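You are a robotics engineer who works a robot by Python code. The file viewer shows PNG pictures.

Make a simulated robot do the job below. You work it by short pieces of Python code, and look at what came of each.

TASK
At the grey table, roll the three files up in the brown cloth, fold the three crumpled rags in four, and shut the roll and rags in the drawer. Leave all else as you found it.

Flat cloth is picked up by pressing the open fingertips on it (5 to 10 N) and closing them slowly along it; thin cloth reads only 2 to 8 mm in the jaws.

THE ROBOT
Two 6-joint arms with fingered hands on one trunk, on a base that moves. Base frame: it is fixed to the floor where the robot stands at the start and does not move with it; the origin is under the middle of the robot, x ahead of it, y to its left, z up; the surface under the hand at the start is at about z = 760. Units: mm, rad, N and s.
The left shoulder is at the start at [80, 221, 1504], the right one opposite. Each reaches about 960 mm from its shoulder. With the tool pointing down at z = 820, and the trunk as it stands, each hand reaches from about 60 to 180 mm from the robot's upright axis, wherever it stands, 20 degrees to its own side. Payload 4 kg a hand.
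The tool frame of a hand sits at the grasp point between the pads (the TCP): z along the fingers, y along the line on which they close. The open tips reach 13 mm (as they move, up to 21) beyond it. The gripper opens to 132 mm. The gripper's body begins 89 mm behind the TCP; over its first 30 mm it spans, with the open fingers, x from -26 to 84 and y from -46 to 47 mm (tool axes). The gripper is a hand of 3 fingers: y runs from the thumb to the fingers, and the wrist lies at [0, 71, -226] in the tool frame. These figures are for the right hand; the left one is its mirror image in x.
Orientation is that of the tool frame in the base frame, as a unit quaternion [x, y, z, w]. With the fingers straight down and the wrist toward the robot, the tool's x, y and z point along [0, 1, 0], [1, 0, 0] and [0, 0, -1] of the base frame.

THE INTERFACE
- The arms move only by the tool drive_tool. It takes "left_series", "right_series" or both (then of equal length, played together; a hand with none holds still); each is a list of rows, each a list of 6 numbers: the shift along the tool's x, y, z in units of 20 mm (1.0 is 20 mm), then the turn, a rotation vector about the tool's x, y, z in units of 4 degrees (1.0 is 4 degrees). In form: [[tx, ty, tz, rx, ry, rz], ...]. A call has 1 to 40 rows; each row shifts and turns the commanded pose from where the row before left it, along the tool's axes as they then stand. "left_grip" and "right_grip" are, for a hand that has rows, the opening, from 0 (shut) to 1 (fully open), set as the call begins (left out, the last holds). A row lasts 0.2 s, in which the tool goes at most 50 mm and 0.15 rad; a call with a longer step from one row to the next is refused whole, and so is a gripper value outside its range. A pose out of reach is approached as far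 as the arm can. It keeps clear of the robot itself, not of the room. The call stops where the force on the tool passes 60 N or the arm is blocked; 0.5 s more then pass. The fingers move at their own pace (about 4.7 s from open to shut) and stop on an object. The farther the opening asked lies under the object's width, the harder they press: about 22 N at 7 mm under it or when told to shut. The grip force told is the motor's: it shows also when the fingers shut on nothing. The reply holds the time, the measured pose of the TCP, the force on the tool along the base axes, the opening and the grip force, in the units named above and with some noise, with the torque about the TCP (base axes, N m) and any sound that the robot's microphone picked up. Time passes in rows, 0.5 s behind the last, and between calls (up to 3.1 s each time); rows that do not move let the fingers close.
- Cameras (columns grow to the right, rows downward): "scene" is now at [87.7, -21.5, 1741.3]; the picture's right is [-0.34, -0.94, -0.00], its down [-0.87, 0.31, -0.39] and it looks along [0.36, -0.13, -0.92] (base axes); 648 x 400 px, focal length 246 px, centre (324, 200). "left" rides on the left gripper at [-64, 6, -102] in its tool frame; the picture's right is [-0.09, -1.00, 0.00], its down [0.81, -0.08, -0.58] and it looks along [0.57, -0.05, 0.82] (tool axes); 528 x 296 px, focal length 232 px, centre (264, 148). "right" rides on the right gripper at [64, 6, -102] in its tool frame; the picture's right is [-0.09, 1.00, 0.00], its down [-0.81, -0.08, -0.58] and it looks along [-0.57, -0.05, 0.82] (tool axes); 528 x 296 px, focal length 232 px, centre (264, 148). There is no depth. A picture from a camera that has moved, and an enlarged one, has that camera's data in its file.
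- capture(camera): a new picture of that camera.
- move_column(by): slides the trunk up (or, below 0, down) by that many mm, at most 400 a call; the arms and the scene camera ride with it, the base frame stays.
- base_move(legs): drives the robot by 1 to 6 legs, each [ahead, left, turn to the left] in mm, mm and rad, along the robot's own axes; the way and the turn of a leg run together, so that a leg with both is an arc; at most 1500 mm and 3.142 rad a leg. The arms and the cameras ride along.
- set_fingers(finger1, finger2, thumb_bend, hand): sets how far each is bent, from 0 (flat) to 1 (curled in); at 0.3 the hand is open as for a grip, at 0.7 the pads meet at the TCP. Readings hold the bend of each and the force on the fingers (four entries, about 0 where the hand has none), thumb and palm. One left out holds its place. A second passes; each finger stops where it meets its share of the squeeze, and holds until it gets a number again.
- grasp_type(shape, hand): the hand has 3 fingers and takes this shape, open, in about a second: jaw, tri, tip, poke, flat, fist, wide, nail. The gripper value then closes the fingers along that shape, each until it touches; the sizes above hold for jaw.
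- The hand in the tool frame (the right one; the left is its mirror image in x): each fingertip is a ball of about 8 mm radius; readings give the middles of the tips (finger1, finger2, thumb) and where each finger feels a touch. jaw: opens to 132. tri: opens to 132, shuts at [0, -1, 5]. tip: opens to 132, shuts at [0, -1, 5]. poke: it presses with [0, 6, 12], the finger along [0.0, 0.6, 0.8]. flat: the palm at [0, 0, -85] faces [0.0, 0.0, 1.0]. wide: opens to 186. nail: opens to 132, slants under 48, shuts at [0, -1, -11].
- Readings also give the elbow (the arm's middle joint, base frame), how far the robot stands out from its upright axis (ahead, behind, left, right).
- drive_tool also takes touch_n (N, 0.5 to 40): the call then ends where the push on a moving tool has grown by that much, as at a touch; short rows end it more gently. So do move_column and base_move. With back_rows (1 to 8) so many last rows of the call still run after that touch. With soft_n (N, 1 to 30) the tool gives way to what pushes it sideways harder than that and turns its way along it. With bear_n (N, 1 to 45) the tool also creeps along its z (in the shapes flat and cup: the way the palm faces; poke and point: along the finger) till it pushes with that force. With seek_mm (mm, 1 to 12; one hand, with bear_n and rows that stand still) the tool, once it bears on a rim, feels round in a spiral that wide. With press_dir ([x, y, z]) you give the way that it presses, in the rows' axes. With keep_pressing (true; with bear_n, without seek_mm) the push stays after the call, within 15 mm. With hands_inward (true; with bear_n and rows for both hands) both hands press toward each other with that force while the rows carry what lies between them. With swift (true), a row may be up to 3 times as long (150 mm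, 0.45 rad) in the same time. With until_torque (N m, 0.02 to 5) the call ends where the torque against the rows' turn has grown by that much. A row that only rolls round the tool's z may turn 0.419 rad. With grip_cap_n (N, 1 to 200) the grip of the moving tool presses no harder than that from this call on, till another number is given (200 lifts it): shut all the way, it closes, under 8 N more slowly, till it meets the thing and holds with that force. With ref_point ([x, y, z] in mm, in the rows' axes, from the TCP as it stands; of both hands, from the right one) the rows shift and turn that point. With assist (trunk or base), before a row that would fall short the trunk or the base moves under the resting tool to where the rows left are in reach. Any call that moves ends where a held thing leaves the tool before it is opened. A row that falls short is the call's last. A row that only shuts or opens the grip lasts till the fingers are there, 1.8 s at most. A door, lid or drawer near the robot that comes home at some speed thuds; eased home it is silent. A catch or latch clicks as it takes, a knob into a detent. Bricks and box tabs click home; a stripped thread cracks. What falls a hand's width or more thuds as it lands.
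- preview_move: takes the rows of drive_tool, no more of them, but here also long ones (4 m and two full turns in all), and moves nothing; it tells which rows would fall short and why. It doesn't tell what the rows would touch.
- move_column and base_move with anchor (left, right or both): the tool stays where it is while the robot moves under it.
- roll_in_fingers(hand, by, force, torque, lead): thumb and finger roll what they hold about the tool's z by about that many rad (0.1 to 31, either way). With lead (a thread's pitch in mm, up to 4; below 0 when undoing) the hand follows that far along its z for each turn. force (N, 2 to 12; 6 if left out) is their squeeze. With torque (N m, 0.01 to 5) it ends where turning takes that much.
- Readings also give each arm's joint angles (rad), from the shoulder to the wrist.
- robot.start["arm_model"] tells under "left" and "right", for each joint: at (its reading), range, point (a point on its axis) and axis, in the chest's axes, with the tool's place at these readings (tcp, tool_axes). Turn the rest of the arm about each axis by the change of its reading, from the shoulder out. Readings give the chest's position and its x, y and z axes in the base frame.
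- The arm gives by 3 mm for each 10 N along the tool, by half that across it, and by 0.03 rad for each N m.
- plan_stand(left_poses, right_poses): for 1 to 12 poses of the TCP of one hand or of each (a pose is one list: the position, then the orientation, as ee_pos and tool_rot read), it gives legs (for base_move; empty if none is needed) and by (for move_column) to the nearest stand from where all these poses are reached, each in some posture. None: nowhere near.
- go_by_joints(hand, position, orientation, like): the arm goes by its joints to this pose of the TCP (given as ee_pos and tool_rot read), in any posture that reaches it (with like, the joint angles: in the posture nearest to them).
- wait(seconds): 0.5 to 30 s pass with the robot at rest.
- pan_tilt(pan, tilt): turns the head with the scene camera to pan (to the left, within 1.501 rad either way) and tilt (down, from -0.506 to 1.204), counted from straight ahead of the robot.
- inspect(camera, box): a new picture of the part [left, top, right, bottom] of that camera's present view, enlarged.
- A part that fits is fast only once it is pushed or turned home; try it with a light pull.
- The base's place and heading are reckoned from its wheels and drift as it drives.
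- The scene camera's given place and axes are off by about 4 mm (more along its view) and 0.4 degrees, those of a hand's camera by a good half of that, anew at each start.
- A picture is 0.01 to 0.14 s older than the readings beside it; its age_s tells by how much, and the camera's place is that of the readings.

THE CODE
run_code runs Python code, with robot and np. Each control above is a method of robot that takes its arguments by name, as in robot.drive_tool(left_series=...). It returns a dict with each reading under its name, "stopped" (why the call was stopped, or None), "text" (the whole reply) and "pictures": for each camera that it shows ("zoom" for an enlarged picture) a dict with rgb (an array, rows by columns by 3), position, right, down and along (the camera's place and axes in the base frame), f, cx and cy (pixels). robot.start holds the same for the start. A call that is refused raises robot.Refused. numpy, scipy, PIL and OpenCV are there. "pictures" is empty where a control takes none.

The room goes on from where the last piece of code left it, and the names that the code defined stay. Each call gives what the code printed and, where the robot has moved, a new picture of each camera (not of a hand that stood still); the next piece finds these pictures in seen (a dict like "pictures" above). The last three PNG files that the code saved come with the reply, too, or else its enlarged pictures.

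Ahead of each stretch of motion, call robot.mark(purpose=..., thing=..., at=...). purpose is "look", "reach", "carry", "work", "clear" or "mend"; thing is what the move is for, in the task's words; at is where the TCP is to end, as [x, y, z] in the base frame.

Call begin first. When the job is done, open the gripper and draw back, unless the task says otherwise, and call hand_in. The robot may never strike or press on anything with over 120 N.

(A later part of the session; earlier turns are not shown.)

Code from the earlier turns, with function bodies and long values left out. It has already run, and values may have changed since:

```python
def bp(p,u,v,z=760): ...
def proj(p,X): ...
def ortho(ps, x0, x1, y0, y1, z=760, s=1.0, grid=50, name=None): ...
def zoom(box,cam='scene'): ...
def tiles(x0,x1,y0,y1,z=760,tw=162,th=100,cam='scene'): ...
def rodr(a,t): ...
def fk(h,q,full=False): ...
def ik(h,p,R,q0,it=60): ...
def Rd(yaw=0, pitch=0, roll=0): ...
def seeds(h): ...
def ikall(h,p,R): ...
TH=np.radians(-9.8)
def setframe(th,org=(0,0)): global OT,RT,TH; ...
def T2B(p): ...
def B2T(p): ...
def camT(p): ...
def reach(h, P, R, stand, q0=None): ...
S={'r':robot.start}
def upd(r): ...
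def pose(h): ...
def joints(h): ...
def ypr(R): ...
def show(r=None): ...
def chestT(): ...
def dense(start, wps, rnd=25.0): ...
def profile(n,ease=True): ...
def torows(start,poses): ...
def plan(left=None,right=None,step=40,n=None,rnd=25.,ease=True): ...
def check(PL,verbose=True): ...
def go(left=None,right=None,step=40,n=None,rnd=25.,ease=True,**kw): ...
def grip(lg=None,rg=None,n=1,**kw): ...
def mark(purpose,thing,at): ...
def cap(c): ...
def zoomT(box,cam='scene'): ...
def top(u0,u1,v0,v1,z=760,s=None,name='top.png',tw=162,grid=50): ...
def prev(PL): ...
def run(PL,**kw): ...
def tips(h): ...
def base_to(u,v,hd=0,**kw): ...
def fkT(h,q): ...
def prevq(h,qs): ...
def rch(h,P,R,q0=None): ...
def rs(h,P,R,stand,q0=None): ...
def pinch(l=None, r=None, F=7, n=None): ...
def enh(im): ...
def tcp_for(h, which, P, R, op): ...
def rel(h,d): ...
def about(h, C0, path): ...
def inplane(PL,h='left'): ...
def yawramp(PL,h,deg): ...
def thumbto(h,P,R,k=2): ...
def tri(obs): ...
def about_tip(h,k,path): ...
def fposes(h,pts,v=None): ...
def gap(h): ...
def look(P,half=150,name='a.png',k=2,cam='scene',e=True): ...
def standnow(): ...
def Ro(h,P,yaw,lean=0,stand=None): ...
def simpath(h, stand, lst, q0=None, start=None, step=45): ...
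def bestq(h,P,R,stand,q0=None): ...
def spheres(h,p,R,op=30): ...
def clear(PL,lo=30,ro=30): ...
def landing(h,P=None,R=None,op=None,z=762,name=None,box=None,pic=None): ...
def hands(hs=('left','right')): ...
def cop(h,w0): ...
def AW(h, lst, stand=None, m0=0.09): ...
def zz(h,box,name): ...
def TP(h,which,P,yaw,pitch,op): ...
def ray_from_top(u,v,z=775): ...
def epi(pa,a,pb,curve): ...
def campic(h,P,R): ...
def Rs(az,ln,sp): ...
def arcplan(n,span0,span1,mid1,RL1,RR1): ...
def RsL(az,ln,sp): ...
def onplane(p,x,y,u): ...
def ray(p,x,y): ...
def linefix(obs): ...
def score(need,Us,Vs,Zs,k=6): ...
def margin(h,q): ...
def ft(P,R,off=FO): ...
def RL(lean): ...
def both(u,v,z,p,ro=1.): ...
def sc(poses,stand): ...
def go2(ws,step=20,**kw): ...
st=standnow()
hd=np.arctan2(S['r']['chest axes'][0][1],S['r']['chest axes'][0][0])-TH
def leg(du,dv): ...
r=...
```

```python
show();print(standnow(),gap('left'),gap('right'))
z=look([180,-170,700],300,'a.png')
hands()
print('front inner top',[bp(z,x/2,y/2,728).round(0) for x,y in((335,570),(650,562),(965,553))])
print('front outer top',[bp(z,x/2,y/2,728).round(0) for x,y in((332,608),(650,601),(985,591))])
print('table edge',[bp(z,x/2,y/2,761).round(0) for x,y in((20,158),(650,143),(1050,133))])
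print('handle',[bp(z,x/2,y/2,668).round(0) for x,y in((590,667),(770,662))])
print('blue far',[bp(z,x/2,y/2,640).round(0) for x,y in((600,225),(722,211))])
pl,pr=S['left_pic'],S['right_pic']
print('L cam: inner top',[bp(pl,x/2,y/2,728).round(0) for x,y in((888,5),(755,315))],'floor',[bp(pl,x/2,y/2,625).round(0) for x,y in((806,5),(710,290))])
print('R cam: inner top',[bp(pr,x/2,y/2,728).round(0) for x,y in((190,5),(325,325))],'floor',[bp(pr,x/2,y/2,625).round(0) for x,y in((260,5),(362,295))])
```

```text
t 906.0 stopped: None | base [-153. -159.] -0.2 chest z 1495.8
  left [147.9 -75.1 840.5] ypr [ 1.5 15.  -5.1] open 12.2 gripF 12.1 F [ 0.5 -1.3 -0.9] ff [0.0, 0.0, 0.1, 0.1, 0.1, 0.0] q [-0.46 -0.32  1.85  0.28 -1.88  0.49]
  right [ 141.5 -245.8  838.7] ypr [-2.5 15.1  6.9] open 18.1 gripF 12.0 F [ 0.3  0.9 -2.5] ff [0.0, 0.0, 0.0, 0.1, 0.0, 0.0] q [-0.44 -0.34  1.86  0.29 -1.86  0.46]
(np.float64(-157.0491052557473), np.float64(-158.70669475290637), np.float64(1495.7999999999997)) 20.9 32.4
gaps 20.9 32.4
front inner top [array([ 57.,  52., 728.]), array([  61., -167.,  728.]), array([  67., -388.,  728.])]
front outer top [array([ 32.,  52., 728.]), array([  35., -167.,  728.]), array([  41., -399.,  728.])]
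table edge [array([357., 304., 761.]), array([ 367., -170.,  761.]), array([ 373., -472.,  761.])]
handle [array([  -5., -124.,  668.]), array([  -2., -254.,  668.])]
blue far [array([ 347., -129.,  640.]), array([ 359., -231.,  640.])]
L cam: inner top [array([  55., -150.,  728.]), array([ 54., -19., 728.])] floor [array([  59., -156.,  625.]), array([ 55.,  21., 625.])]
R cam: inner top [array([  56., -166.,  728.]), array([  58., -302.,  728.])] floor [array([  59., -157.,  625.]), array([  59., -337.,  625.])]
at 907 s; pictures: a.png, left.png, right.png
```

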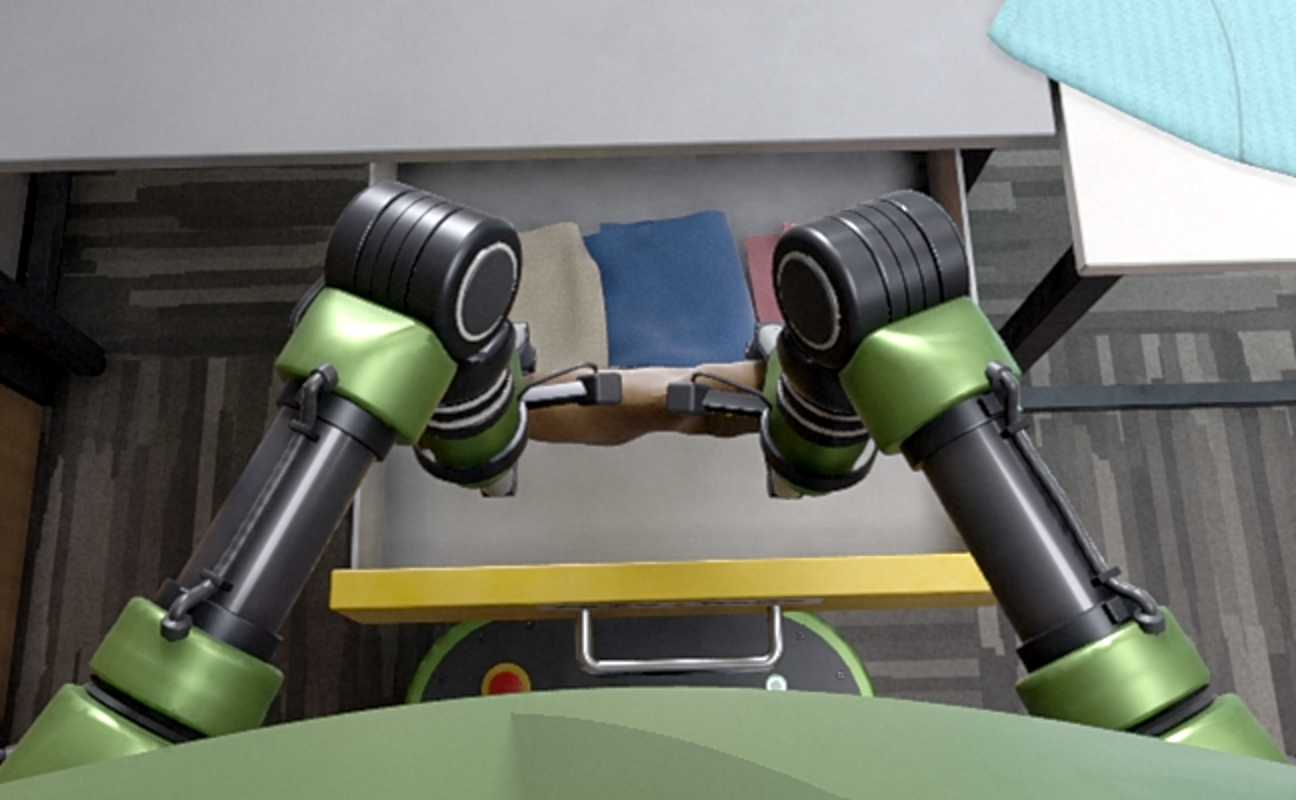

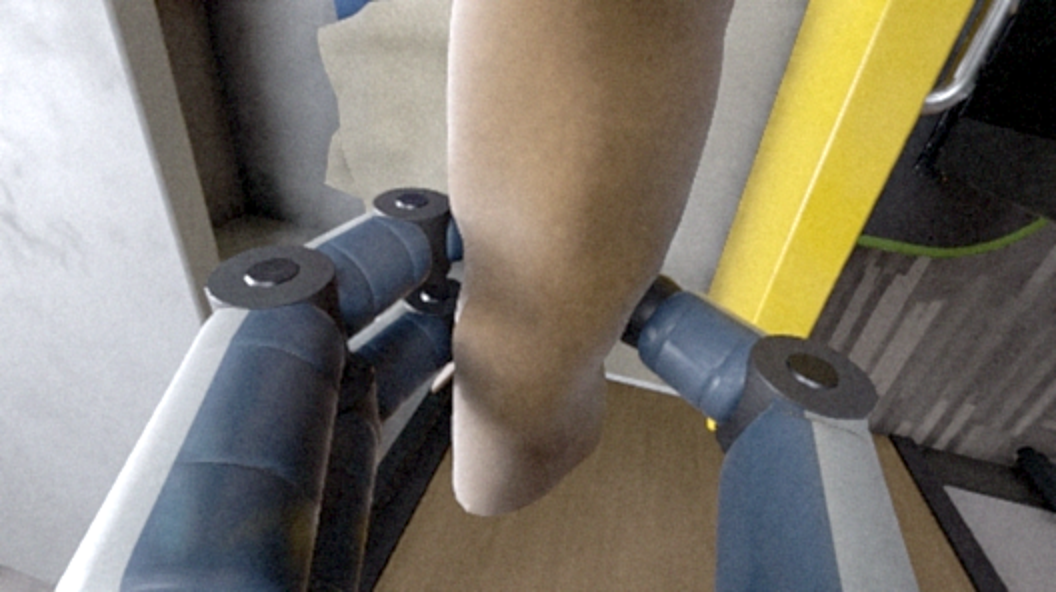

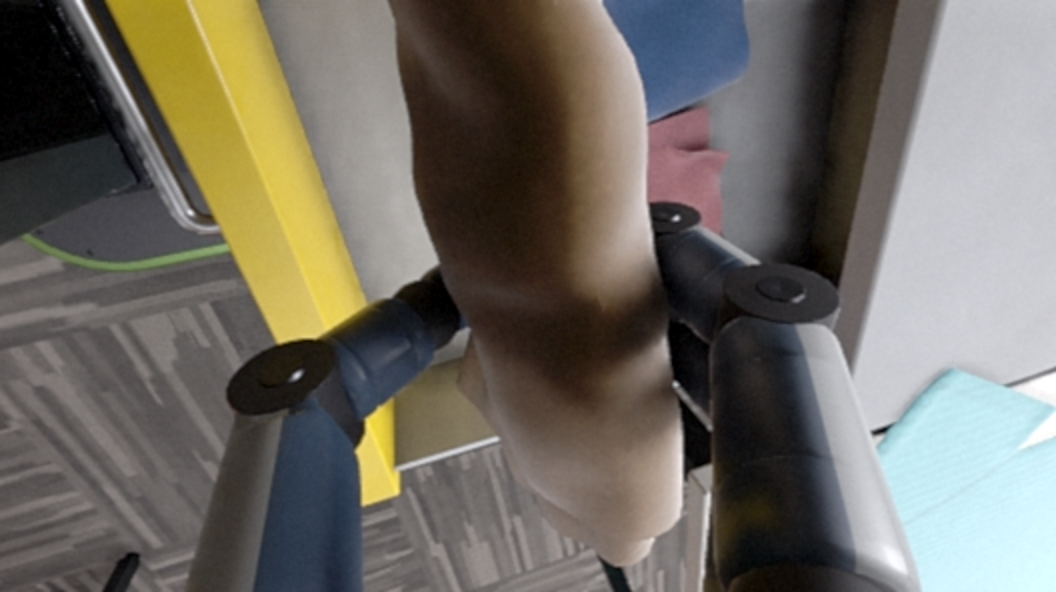

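```python
mark('carry','roll',[145,-75,640])
r=go2([(140,-160,795,10),(131,-160,735,3),(128,-160,680,0),(141,-160,649,0)],step=22,rnd=15.)
hands()
z=look([180,-170,660],280,'a.png')
```

```text
11 clear 12 dist 170 171
t 909.6 stopped: None | base [-153. -159.] -0.1 chest z 1495.9
  left [144.4 -74.1 649.4] ypr [ 2.1 -0.2 -4.9] open 12.2 gripF 11.6 F [-0.2  0.5  0.1] ff [0.0, 0.0, 0.0, 0.0, 0.0, 0.0] q [-0.38  0.1   0.76  0.33 -1.5   0.26]
  right [ 138.7 -244.1  648. ] ypr [-2.1  0.   6.9] open 17.2 gripF 11.9 F [ 0.6  0.  -1.2] ff [0.0, 0.1, 0.0, 0.1, 0.0, 0.0] q [-0.36  0.08  0.78  0.34 -1.49  0.21]
   left joints allow a turn about the tool's z of: [3.316, -2.443] | right joints allow a turn about the tool's z of: [2.443, -3.316]
gaps 20.9 27.8
at 910 s; pictures: scene, right, left, left.png, right.png, a.png
```

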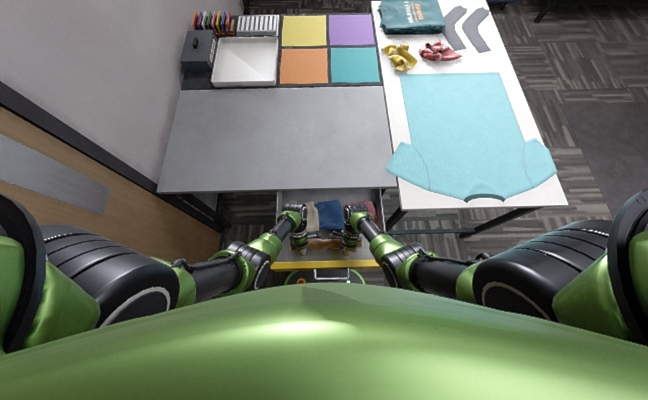

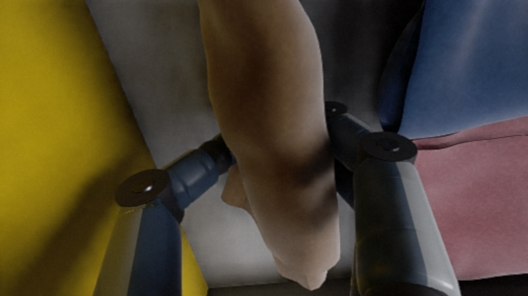

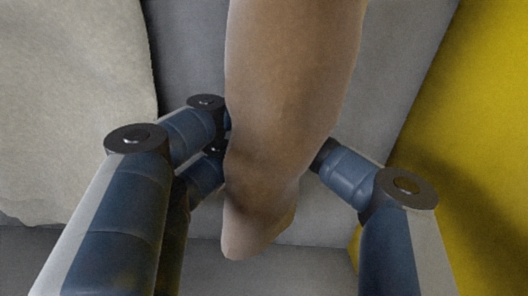

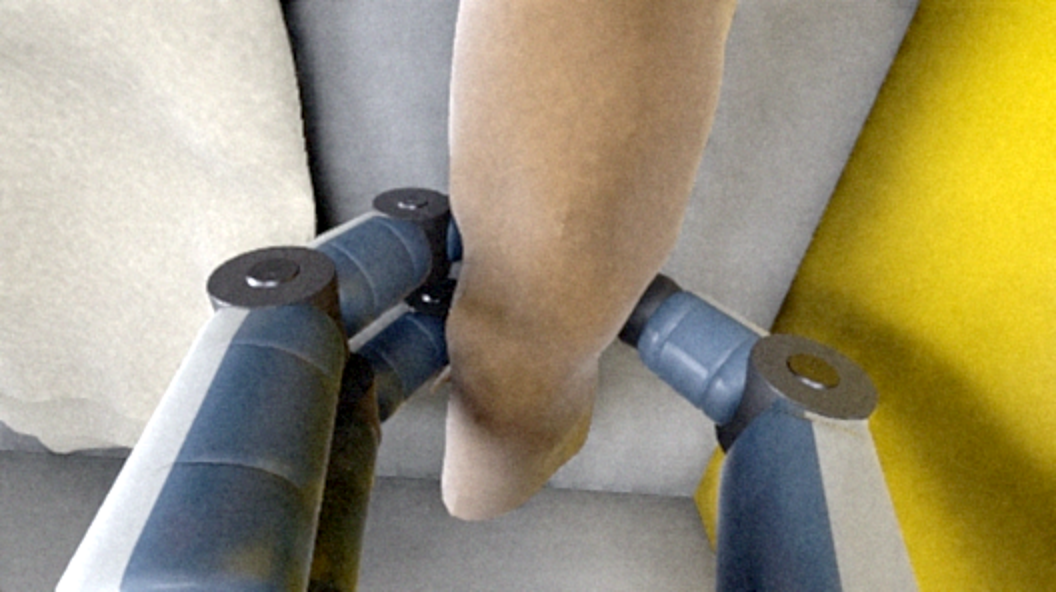

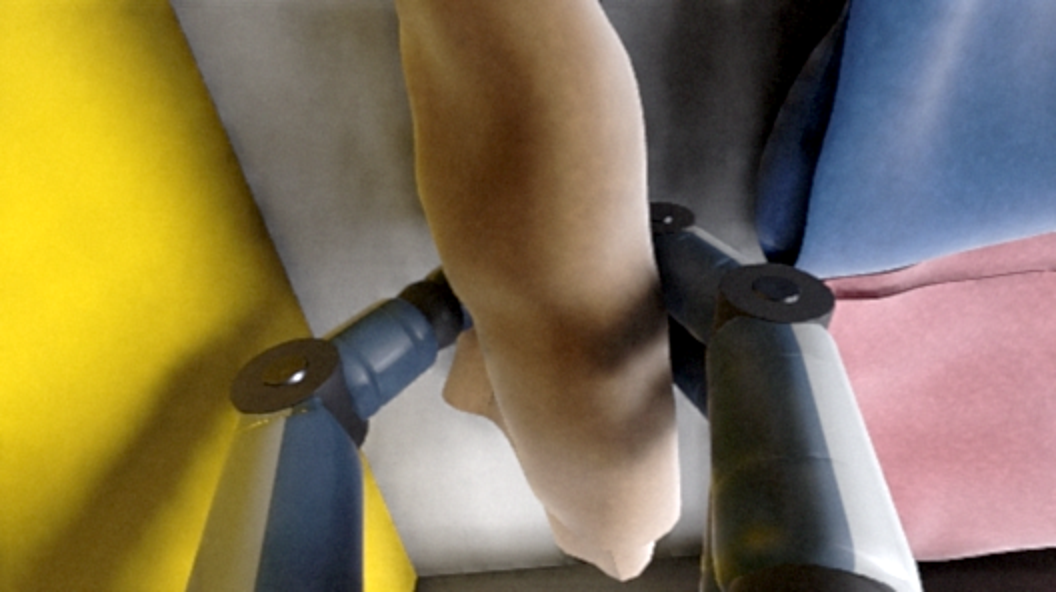

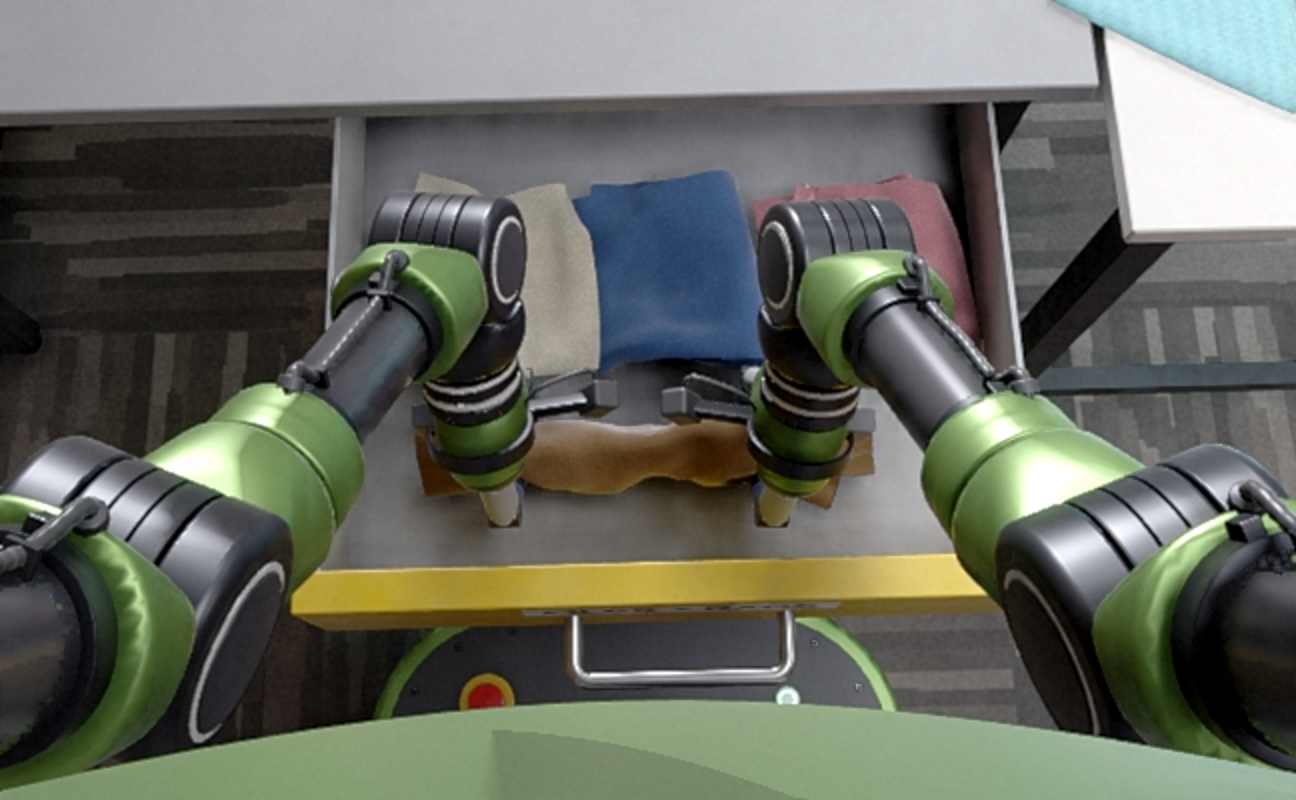

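```python
r=go2([(145,-160,641.5,0)],step=3,ease=False,touch_n=5)
print(tips('left').round(1),tips('right').round(1))
mark('clear','roll',[147,-75,790])
r=grip(lg=76,rg=84,n=12)
print(tips('left').round(1),tips('right').round(1))
hands()
z=look([180,-170,660],280,'a.png')
```

```text
3 clear 13 dist 170 170
t 910.9 stopped: stopped in row 3 (right hand): the force on the tool changed by as much as was asked; the commanded pose now lies on the row's line, as far along as the tool got | base [-153. -159.] -0.1 chest z 1495.8
  left [145.2 -74.8 645.7] ypr [ 2.  -0.2 -4.9] open 12.2 gripF 12.0 F [ 0.7  0.4 -1.8] ff [0.0, 0.0, 0.1, 0.0, 0.0, 0.0] q [-0.38  0.12  0.72  0.33 -1.48  0.25]
  right [ 140.6 -244.6  645.6] ypr [-2.1  0.   6.9] open 17.4 gripF 11.7 F [ 0.5 -0.9 -1.4] ff [0.1, 0.0, 0.0, 0.1, 0.1, 0.0] q [-0.35  0.1   0.74  0.34 -1.48  0.2 ]
   left joints allow a turn about the tool's z of: [3.316, -2.443] | right joints allow a turn about the tool's z of: [2.443, -3.316] | stopped in row 3 (right hand): the force on the tool changed by as much as was asked; the commanded pose now lies on the row's line, as far along as the tool got
[[153.8 -87.4 643.5]
 [148.5 -62.3 640.8]
 [130.3 -75.5 644. ]] [[ 157.2 -232.4  641.7]
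 [ 160.3 -257.5  641.3]
 [ 130.3 -243.9  642.6]]
t 914.0 stopped: None | base [-153. -159.] -0.1 chest z 1495.8
  left [145.6 -75.  646.1] ypr [ 2.   0.1 -5.3] open 76.2 gripF 0.1 F [ 0.1 -0.1 -0.1] ff [0.1, 0.1, 0.1, 0.1, 0.0, 0.1] q [-0.38  0.12  0.73  0.33 -1.48  0.24]
  right [ 140.4 -244.6  645.1] ypr [-2.1  0.1  7. ] open 83.8 gripF 0.1 F [-0.   0.1 -0.5] ff [0.0, 0.0, 0.1, 0.0, 0.0, 0.1] q [-0.35  0.1   0.74  0.34 -1.48  0.2 ]
   left joints allow a turn about the tool's z of: [3.316, -2.443] | right joints allow a turn about the tool's z of: [2.443, -3.316]
[[191.9 -86.3 642.7]
 [191.5 -61.5 639.8]
 [ 98.6 -77.1 641.8]] [[ 190.9 -234.9  641.5]
 [ 189.6 -258.3  638.4]
 [  89.2 -242.6  640.8]]
gaps 93.1 101.1
at 914 s; pictures: scene, right, left, left.png, right.png, a.png
```

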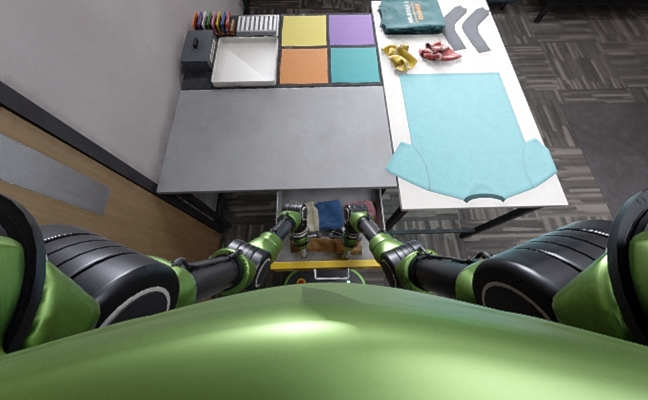

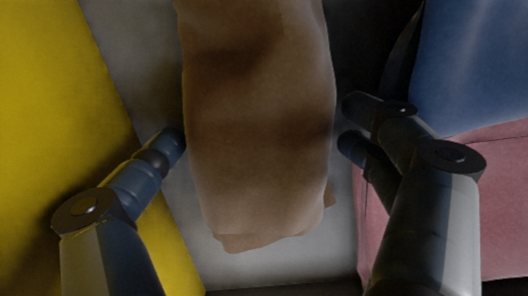

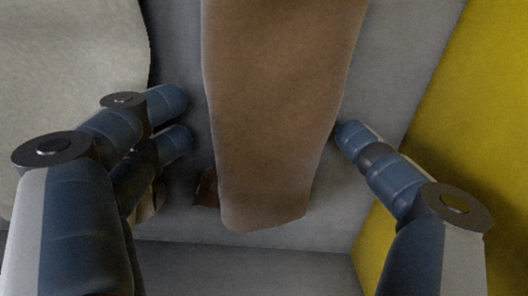

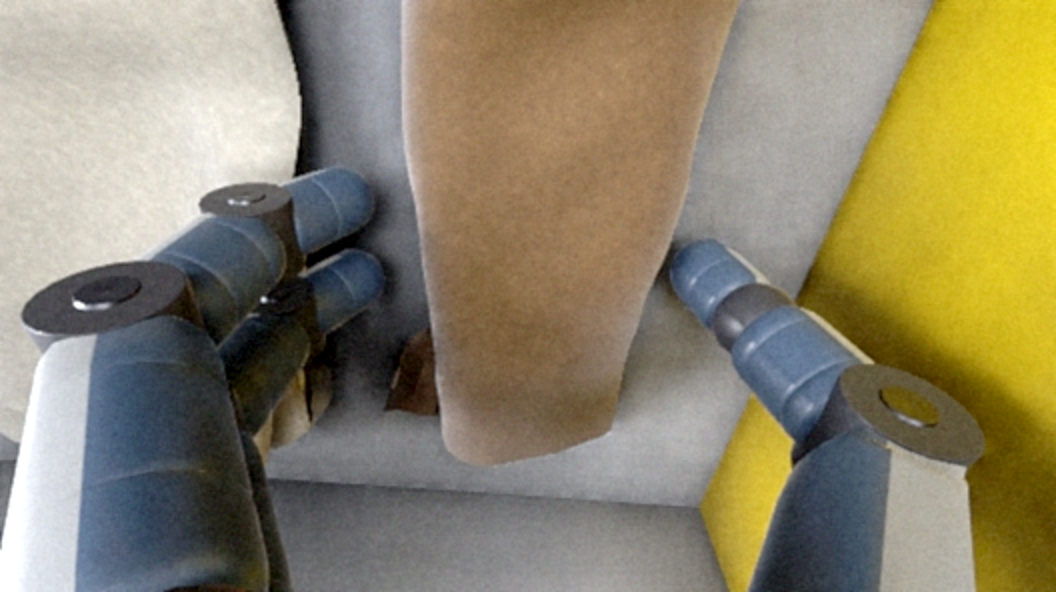

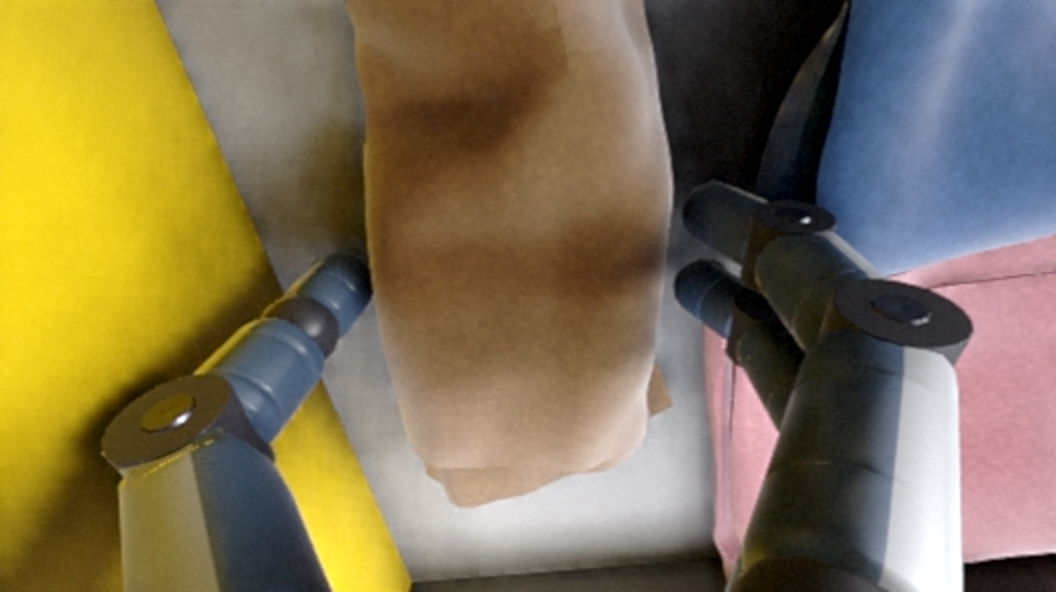

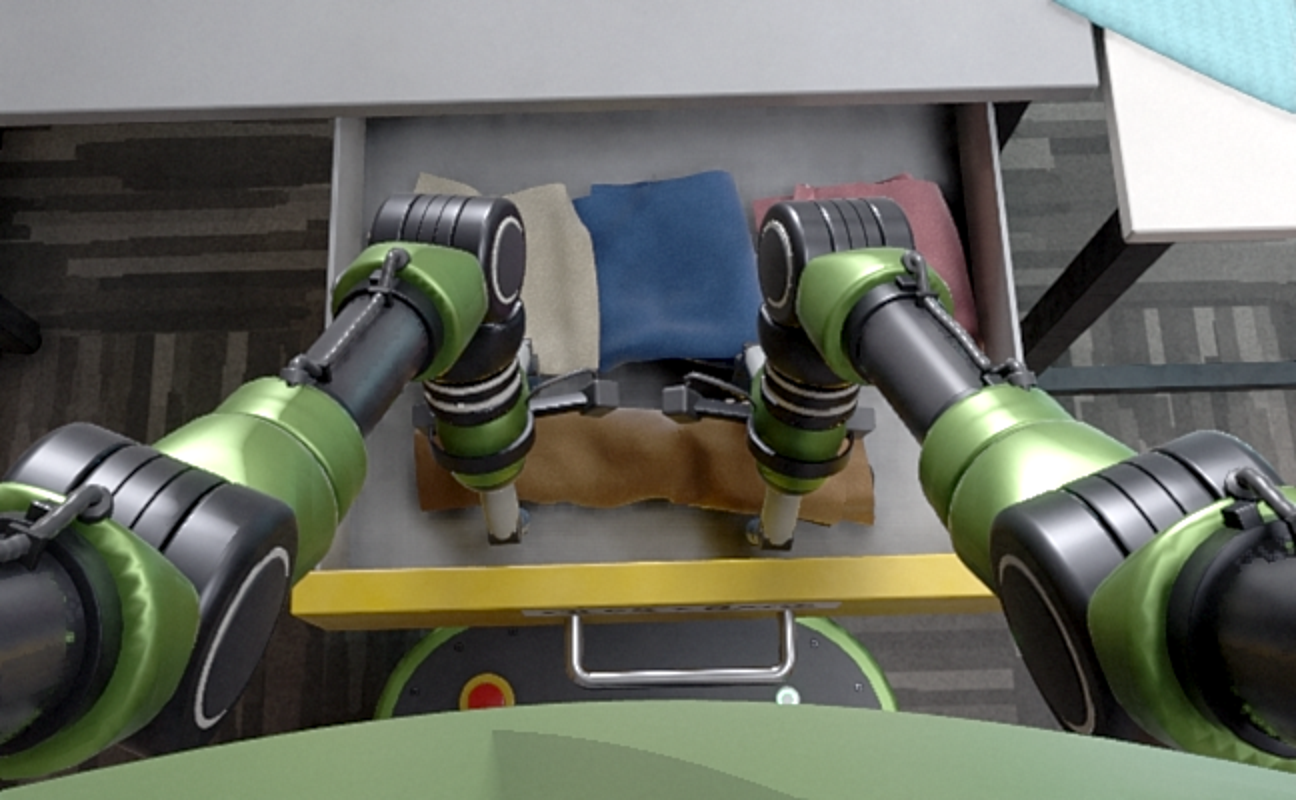

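```python
PLf,RLf=pose('left');PRt,RRt=pose('right')
wl=[(PLf+[0,0,70],Rd(2,2,-5)),(np.array([140,-45,790.]),Rd(2,12,-3)),(np.array([110,75,840.]),Rd(4,24,0))]
wr=[(PRt+[0,0,70],Rd(-2,2,7)),(np.array([125,-245,785.]),Rd(-2,12,5)),(np.array([45,-215,795.]),Rd(0,22,1)),(np.array([-12,-188,755.]),Rd(0,29,0))]
PL=plan(left=wl,right=wr,step=32,rnd=18.);print(len(PL['left']),prev(PL),clear(PL,76,84))
print([tuple(int(x) for x in P) for P,R in PL['right']])
print([tuple(int(x) for x in P) for P,R in PL['left']])
for u,p in((-8,29),(150,34),(312,40)):
    q,ok=reach('right',(u,-188,664),Rd(0,p),standnow(),np.array([-1.2,-0.4,1.3,0,-1,1.2]));print(u,ok,q.round(2),round(margin('right',q),2))
```

```text
12 [] [ 13  13  13  18  26  34  50  74  99 125 148 160]
[(140, -244, 656), (140, -244, 679), (139, -244, 708), (135, -244, 737), (129, -244, 765), (115, -241, 784), (89, -231, 789), (62, -221, 792), (36, -211, 788), (14, -200, 773), (-3, -192, 761), (-12, -188, 755)]
[(145, -75, 656), (145, -75, 678), (145, -74, 705), (144, -68, 731), (142, -58, 757), (140, -47, 781), (135, -27, 797), (129, -3, 807), (123, 21, 817), (117, 45, 827), (112, 65, 835), (110, 75, 840)]
-8 True [-1.47 -0.28  1.23  0.23 -0.98  1.34] 0.4
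150 True [-0.88 -0.13  1.08  0.1  -1.02  0.82] 0.8
312 True [-0.57  0.23  0.6   0.   -0.83  0.57] 0.32
at 914 s; pictures: scene
```

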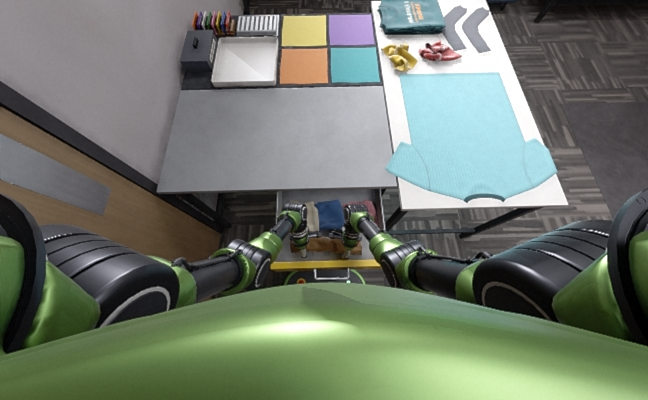

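```python
mark('clear','roll',wr[-1][0])
r=run(PL)
hands(['right'])
top(40,420,-440,80,z=640,name='top.png',tw=60)
z=look([230,-180,640],250,'a.png')
```

```text
t 917.8 stopped: None | base [-153. -159.] -0.1 chest z 1495.8
  left [110.9  74.3 840.4] ypr [ 3.8 23.9  0.1] open 76.2 gripF 0.1 F [ 0.3 -1.1 -2. ] ff [0.1, 0.1, 0.0, 0.1, 0.1, 0.0] q [ 0.06 -0.58  2.01  0.   -1.71  0.01]
  right [ -11.7 -188.2  755.6] ypr [ 0.3 29.  -0.1] open 83.8 gripF 0.0 F [-0.5 -1.   0. ] ff [0.0, 0.1, 0.1, 0.0, 0.1, 0.0] q [-1.48 -0.42  1.65  0.2  -1.25  1.41]
   left joints allow a turn about the tool's z of: [2.967, -0.175] | right joints allow a turn about the tool's z of: [1.047, -2.094]
gaps 93.1 101.1
at 918 s; pictures: scene, right, left, right.png, top.png, a.png
```

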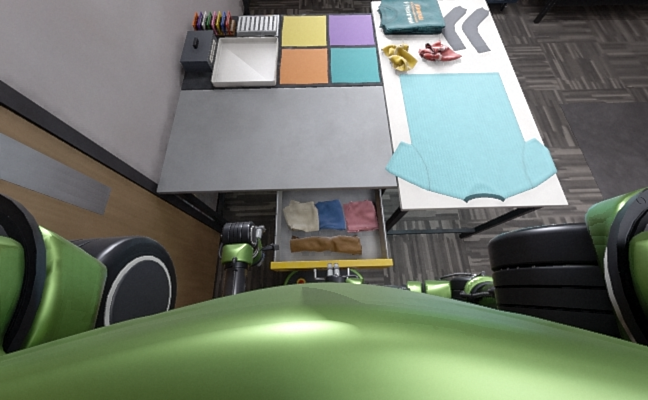

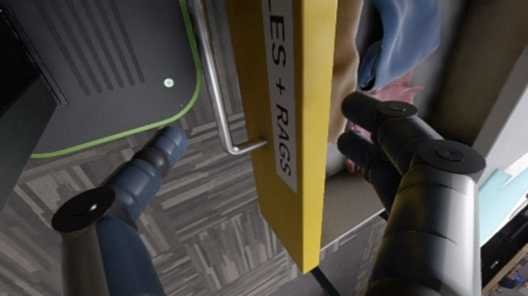

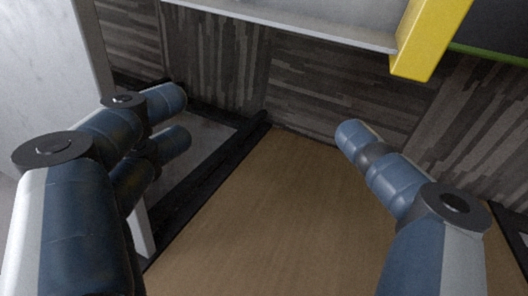

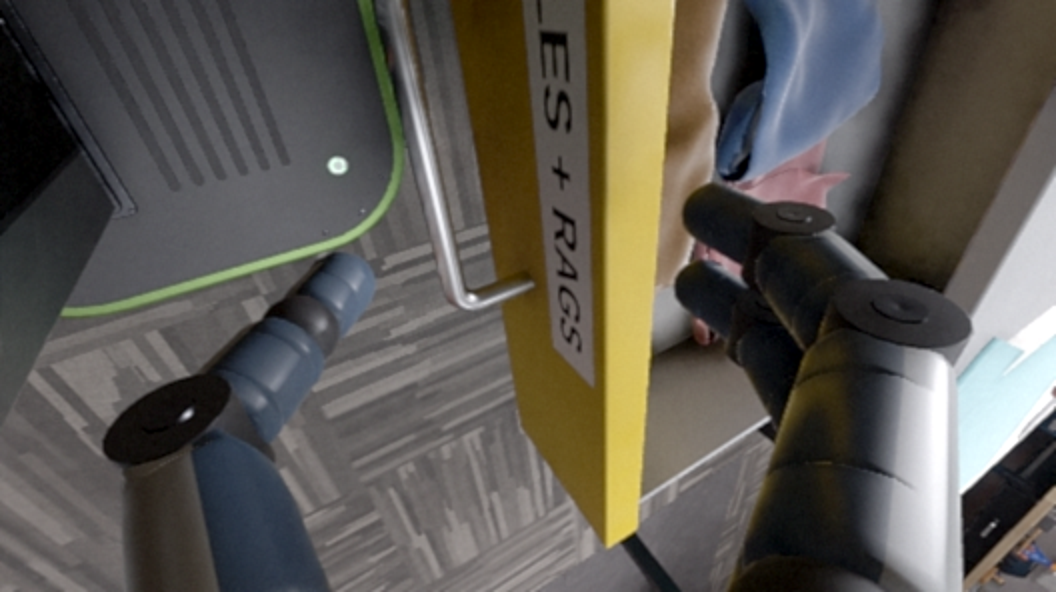

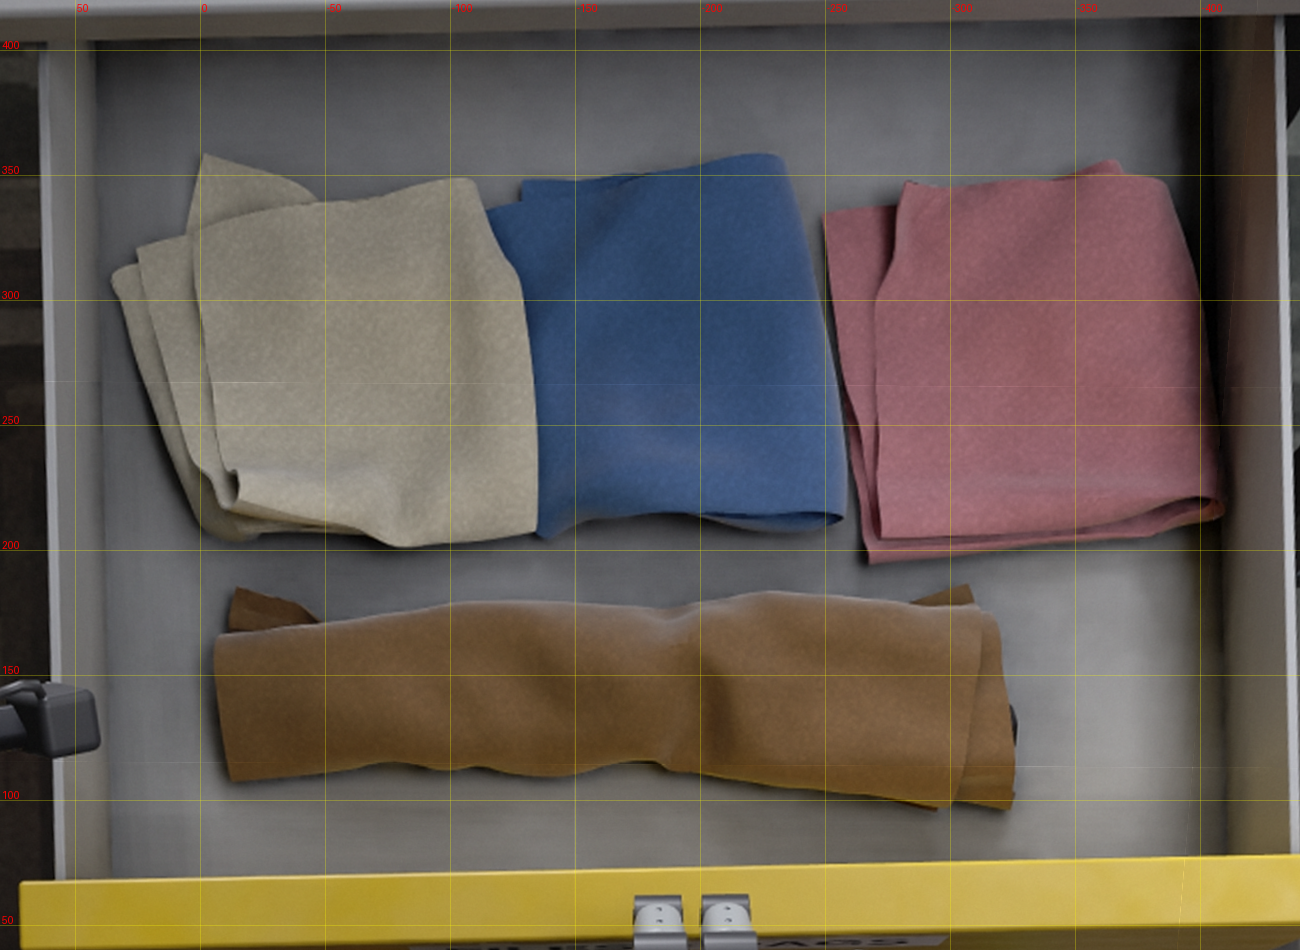

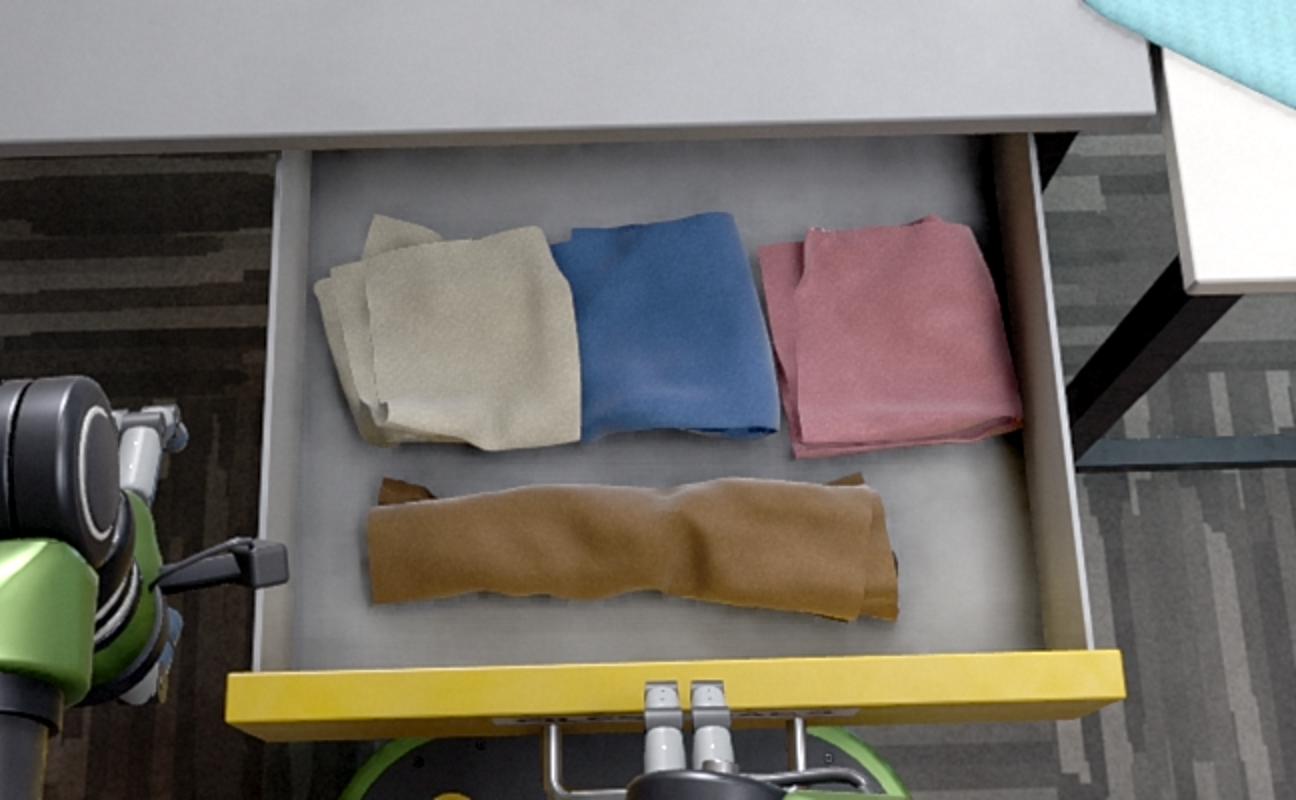

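```python
pr=S['right_pic']
print('bar',[bp(pr,x/2,y/2,668).round(1) for x,y in((398,30),(430,170),(455,285))])
print('corner',tri([(z,800/2,790/2),(pr,460/2,297/2)]))
print('face top',[bp(pr,x/2,y/2,728).round(1) for x,y in((603,20),(606,540))],[bp(pr,x/2,y/2,728).round(1) for x,y in((675,20),(638,530))])
way=[(np.array([-48,-188,738.]),Rd(0,28)),(np.array([-63,-188,700.]),Rd(0,27)),(np.array([-60,-188,651.]),Rd(0,27))]
PL=plan(right=way,step=16,rnd=15.);print(len(PL['right']),prev(PL))
for u,p in((-60,27),(100,28),(295,29)):
    q,ok=reach('right',(u,-188,651),Rd(0,p),standnow(),np.array([-1.2,-0.4,1.3,0,-1,1.2]));print(u,ok,q.round(2),round(margin('right',q),2))
```

```text
bar [array([  -8.8, -137.4,  668. ]), array([  -8.2, -186.5,  668. ]), array([  -8.2, -242.1,  668. ])]
corner (array([  -1.2, -261.6,  650. ]), [0.9, 0.9])
face top [array([  32.2, -137.8,  728. ]), array([  35.8, -420. ,  728. ])] [array([  58.7, -140.8,  728. ]), array([  62.1, -434.1,  728. ])]
10 []
-60 True [-1.69 -0.25  1.16  0.29 -0.9   1.51] 0.18
100 True [-0.96 -0.15  1.07  0.2  -1.05  0.85] 0.79
295 True [-0.53  0.38  0.35  0.12 -0.9   0.44] 0.06
at 918 s; pictures: scene
```

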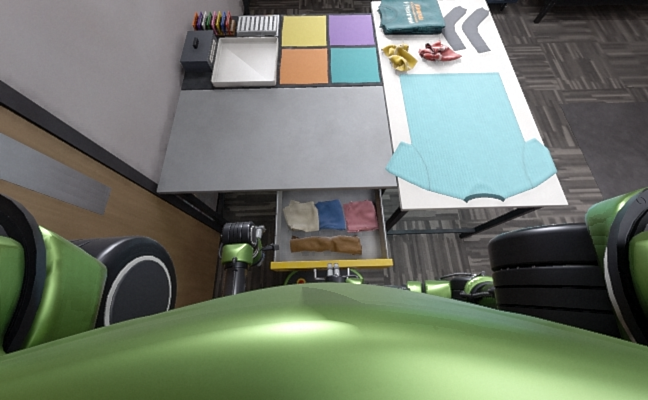

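```python
way=[(np.array([-50,-188,738.]),Rd(0,28)),(np.array([-66,-188,700.]),Rd(0,27)),(np.array([-62,-188,650.]),Rd(0,27))]
mark('reach','drawer',way[-1][0])
r=go(right=way,step=15,rnd=15.,rg=26,grip_cap_n=200)
print(tips('right').round(1))
hands(['right'])
PL=plan(right=[(np.array([-35,-188,650.]),Rd(0,27.5)),(np.array([250,-188,651.]),Rd(0,35))],step=22);print(len(PL['right']),prev(PL))
```

```text
t 920.5 stopped: None | base [-153. -159.] -0.1 chest z 1495.8
  left [111.   74.4 840.3] ypr [ 3.8 23.8  0. ] open 76.2 gripF 0.1 F [ 0.8 -0.7 -1.6] ff [0.1, 0.1, 0.1, 0.0, 0.0, 0.0] q [ 0.06 -0.58  2.01  0.   -1.71  0.01]
  right [ -62.1 -187.8  649.7] ypr [-0.3 26.8 -0.3] open 25.2 gripF 0.0 F [ 0.4 -0.4  0.8] ff [0.0, 0.0, 0.0, 0.0, 0.0, 0.0] q [-1.7  -0.25  1.16  0.29 -0.9   1.52]
   right joints allow a turn about the tool's z of: [0.698, -1.396]
[[ -40.9 -176.3  654.3]
 [ -41.8 -199.8  654. ]
 [ -80.6 -187.8  635.5]]
gaps 93.1 43.5
16 []
at 920 s; pictures: scene, right, right.png
```

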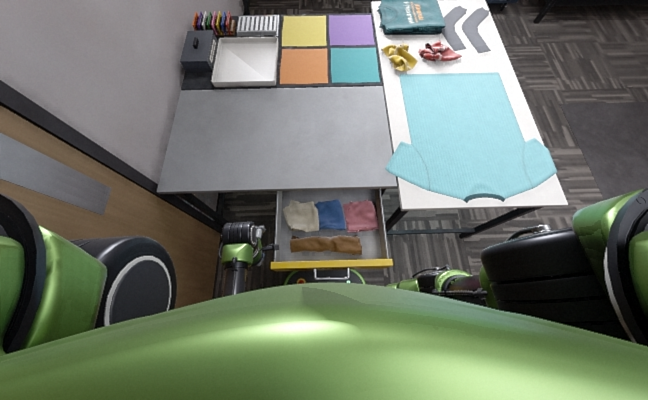

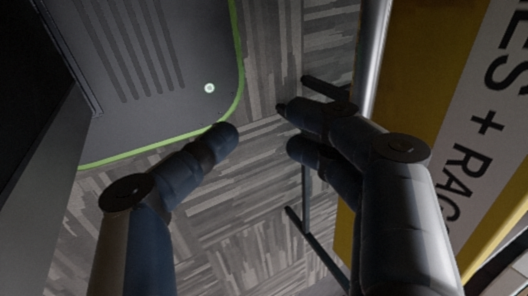

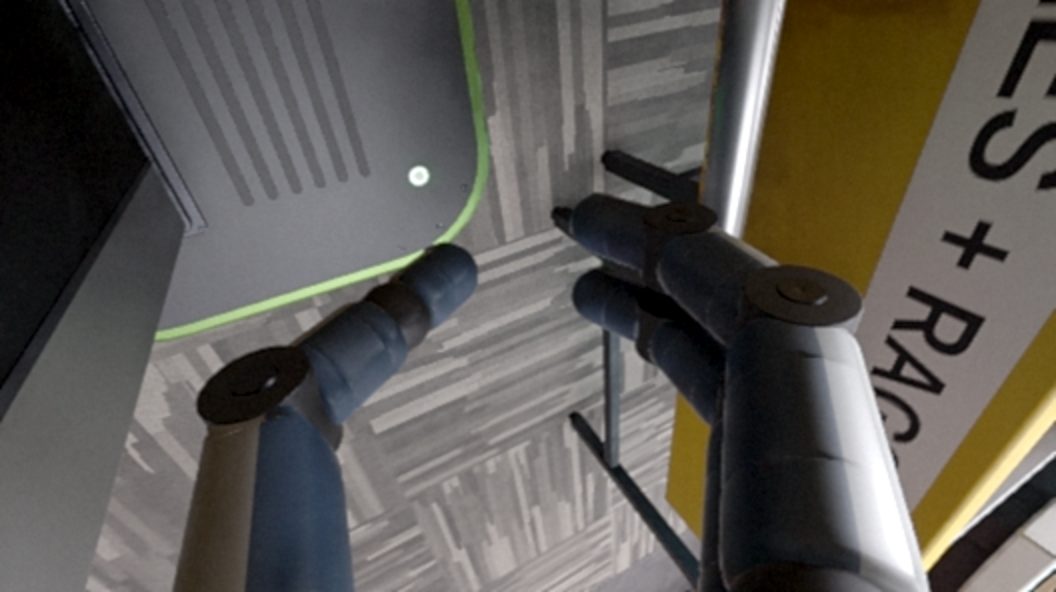

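```python
P0,R0_=pose('right')
d=np.r_[5,7,8,11,15,20,24,26,26,26,26,26,24,22,18,14,10,6];d=d*(252-P0[0])/d.sum();us=P0[0]+np.cumsum(d)
PL={'right':[(np.array([u,-188,647.+min(1,max(0,(u+40)/290))*2]),Rd(0,27+8*min(1,max(0,(u+40)/290)))) for u in us]}
print(prev(PL))
mark('work','drawer',[280,-188,649])
r=run(PL)
print([l for l in r['text'].split('\n') if 'sound' in l or 'heard' in l or 'microphone' in l])
print(tips('right').round(1))
hands(['right'])
z=look([350,-180,720],280,'a.png')
```

```text
[]
t 924.6 stopped: None | base [-153. -159.] -0.1 chest z 1495.8
  left [111.   75.  839.9] ypr [ 3.9 23.7 -0.1] open 76.2 gripF 0.1 F [ 0.5 -0.6 -1.8] ff [0.0, 0.0, 0.0, 0.1, 0.0, 0.1] q [ 0.06 -0.58  2.01  0.   -1.71  0.01]
  right [ 252.1 -186.2  649.4] ypr [ 0.5 34.8  0.2] open 26.0 gripF 0.1 F [-3.2 -0.4 -0.1] ff [2.0, 1.0, 0.0, 0.1, 0.0, 0.1] q [-0.64  0.13  0.72  0.07 -0.92  0.58]
   right joints allow a turn about the tool's z of: [1.396, -0.873]
[]
[[ 272.3 -174.3  657. ]
 [ 272.1 -198.2  657. ]
 [ 235.8 -186.4  632.7]]
gaps 93.1 43.8
at 925 s; pictures: scene, right, right.png, a.png
```

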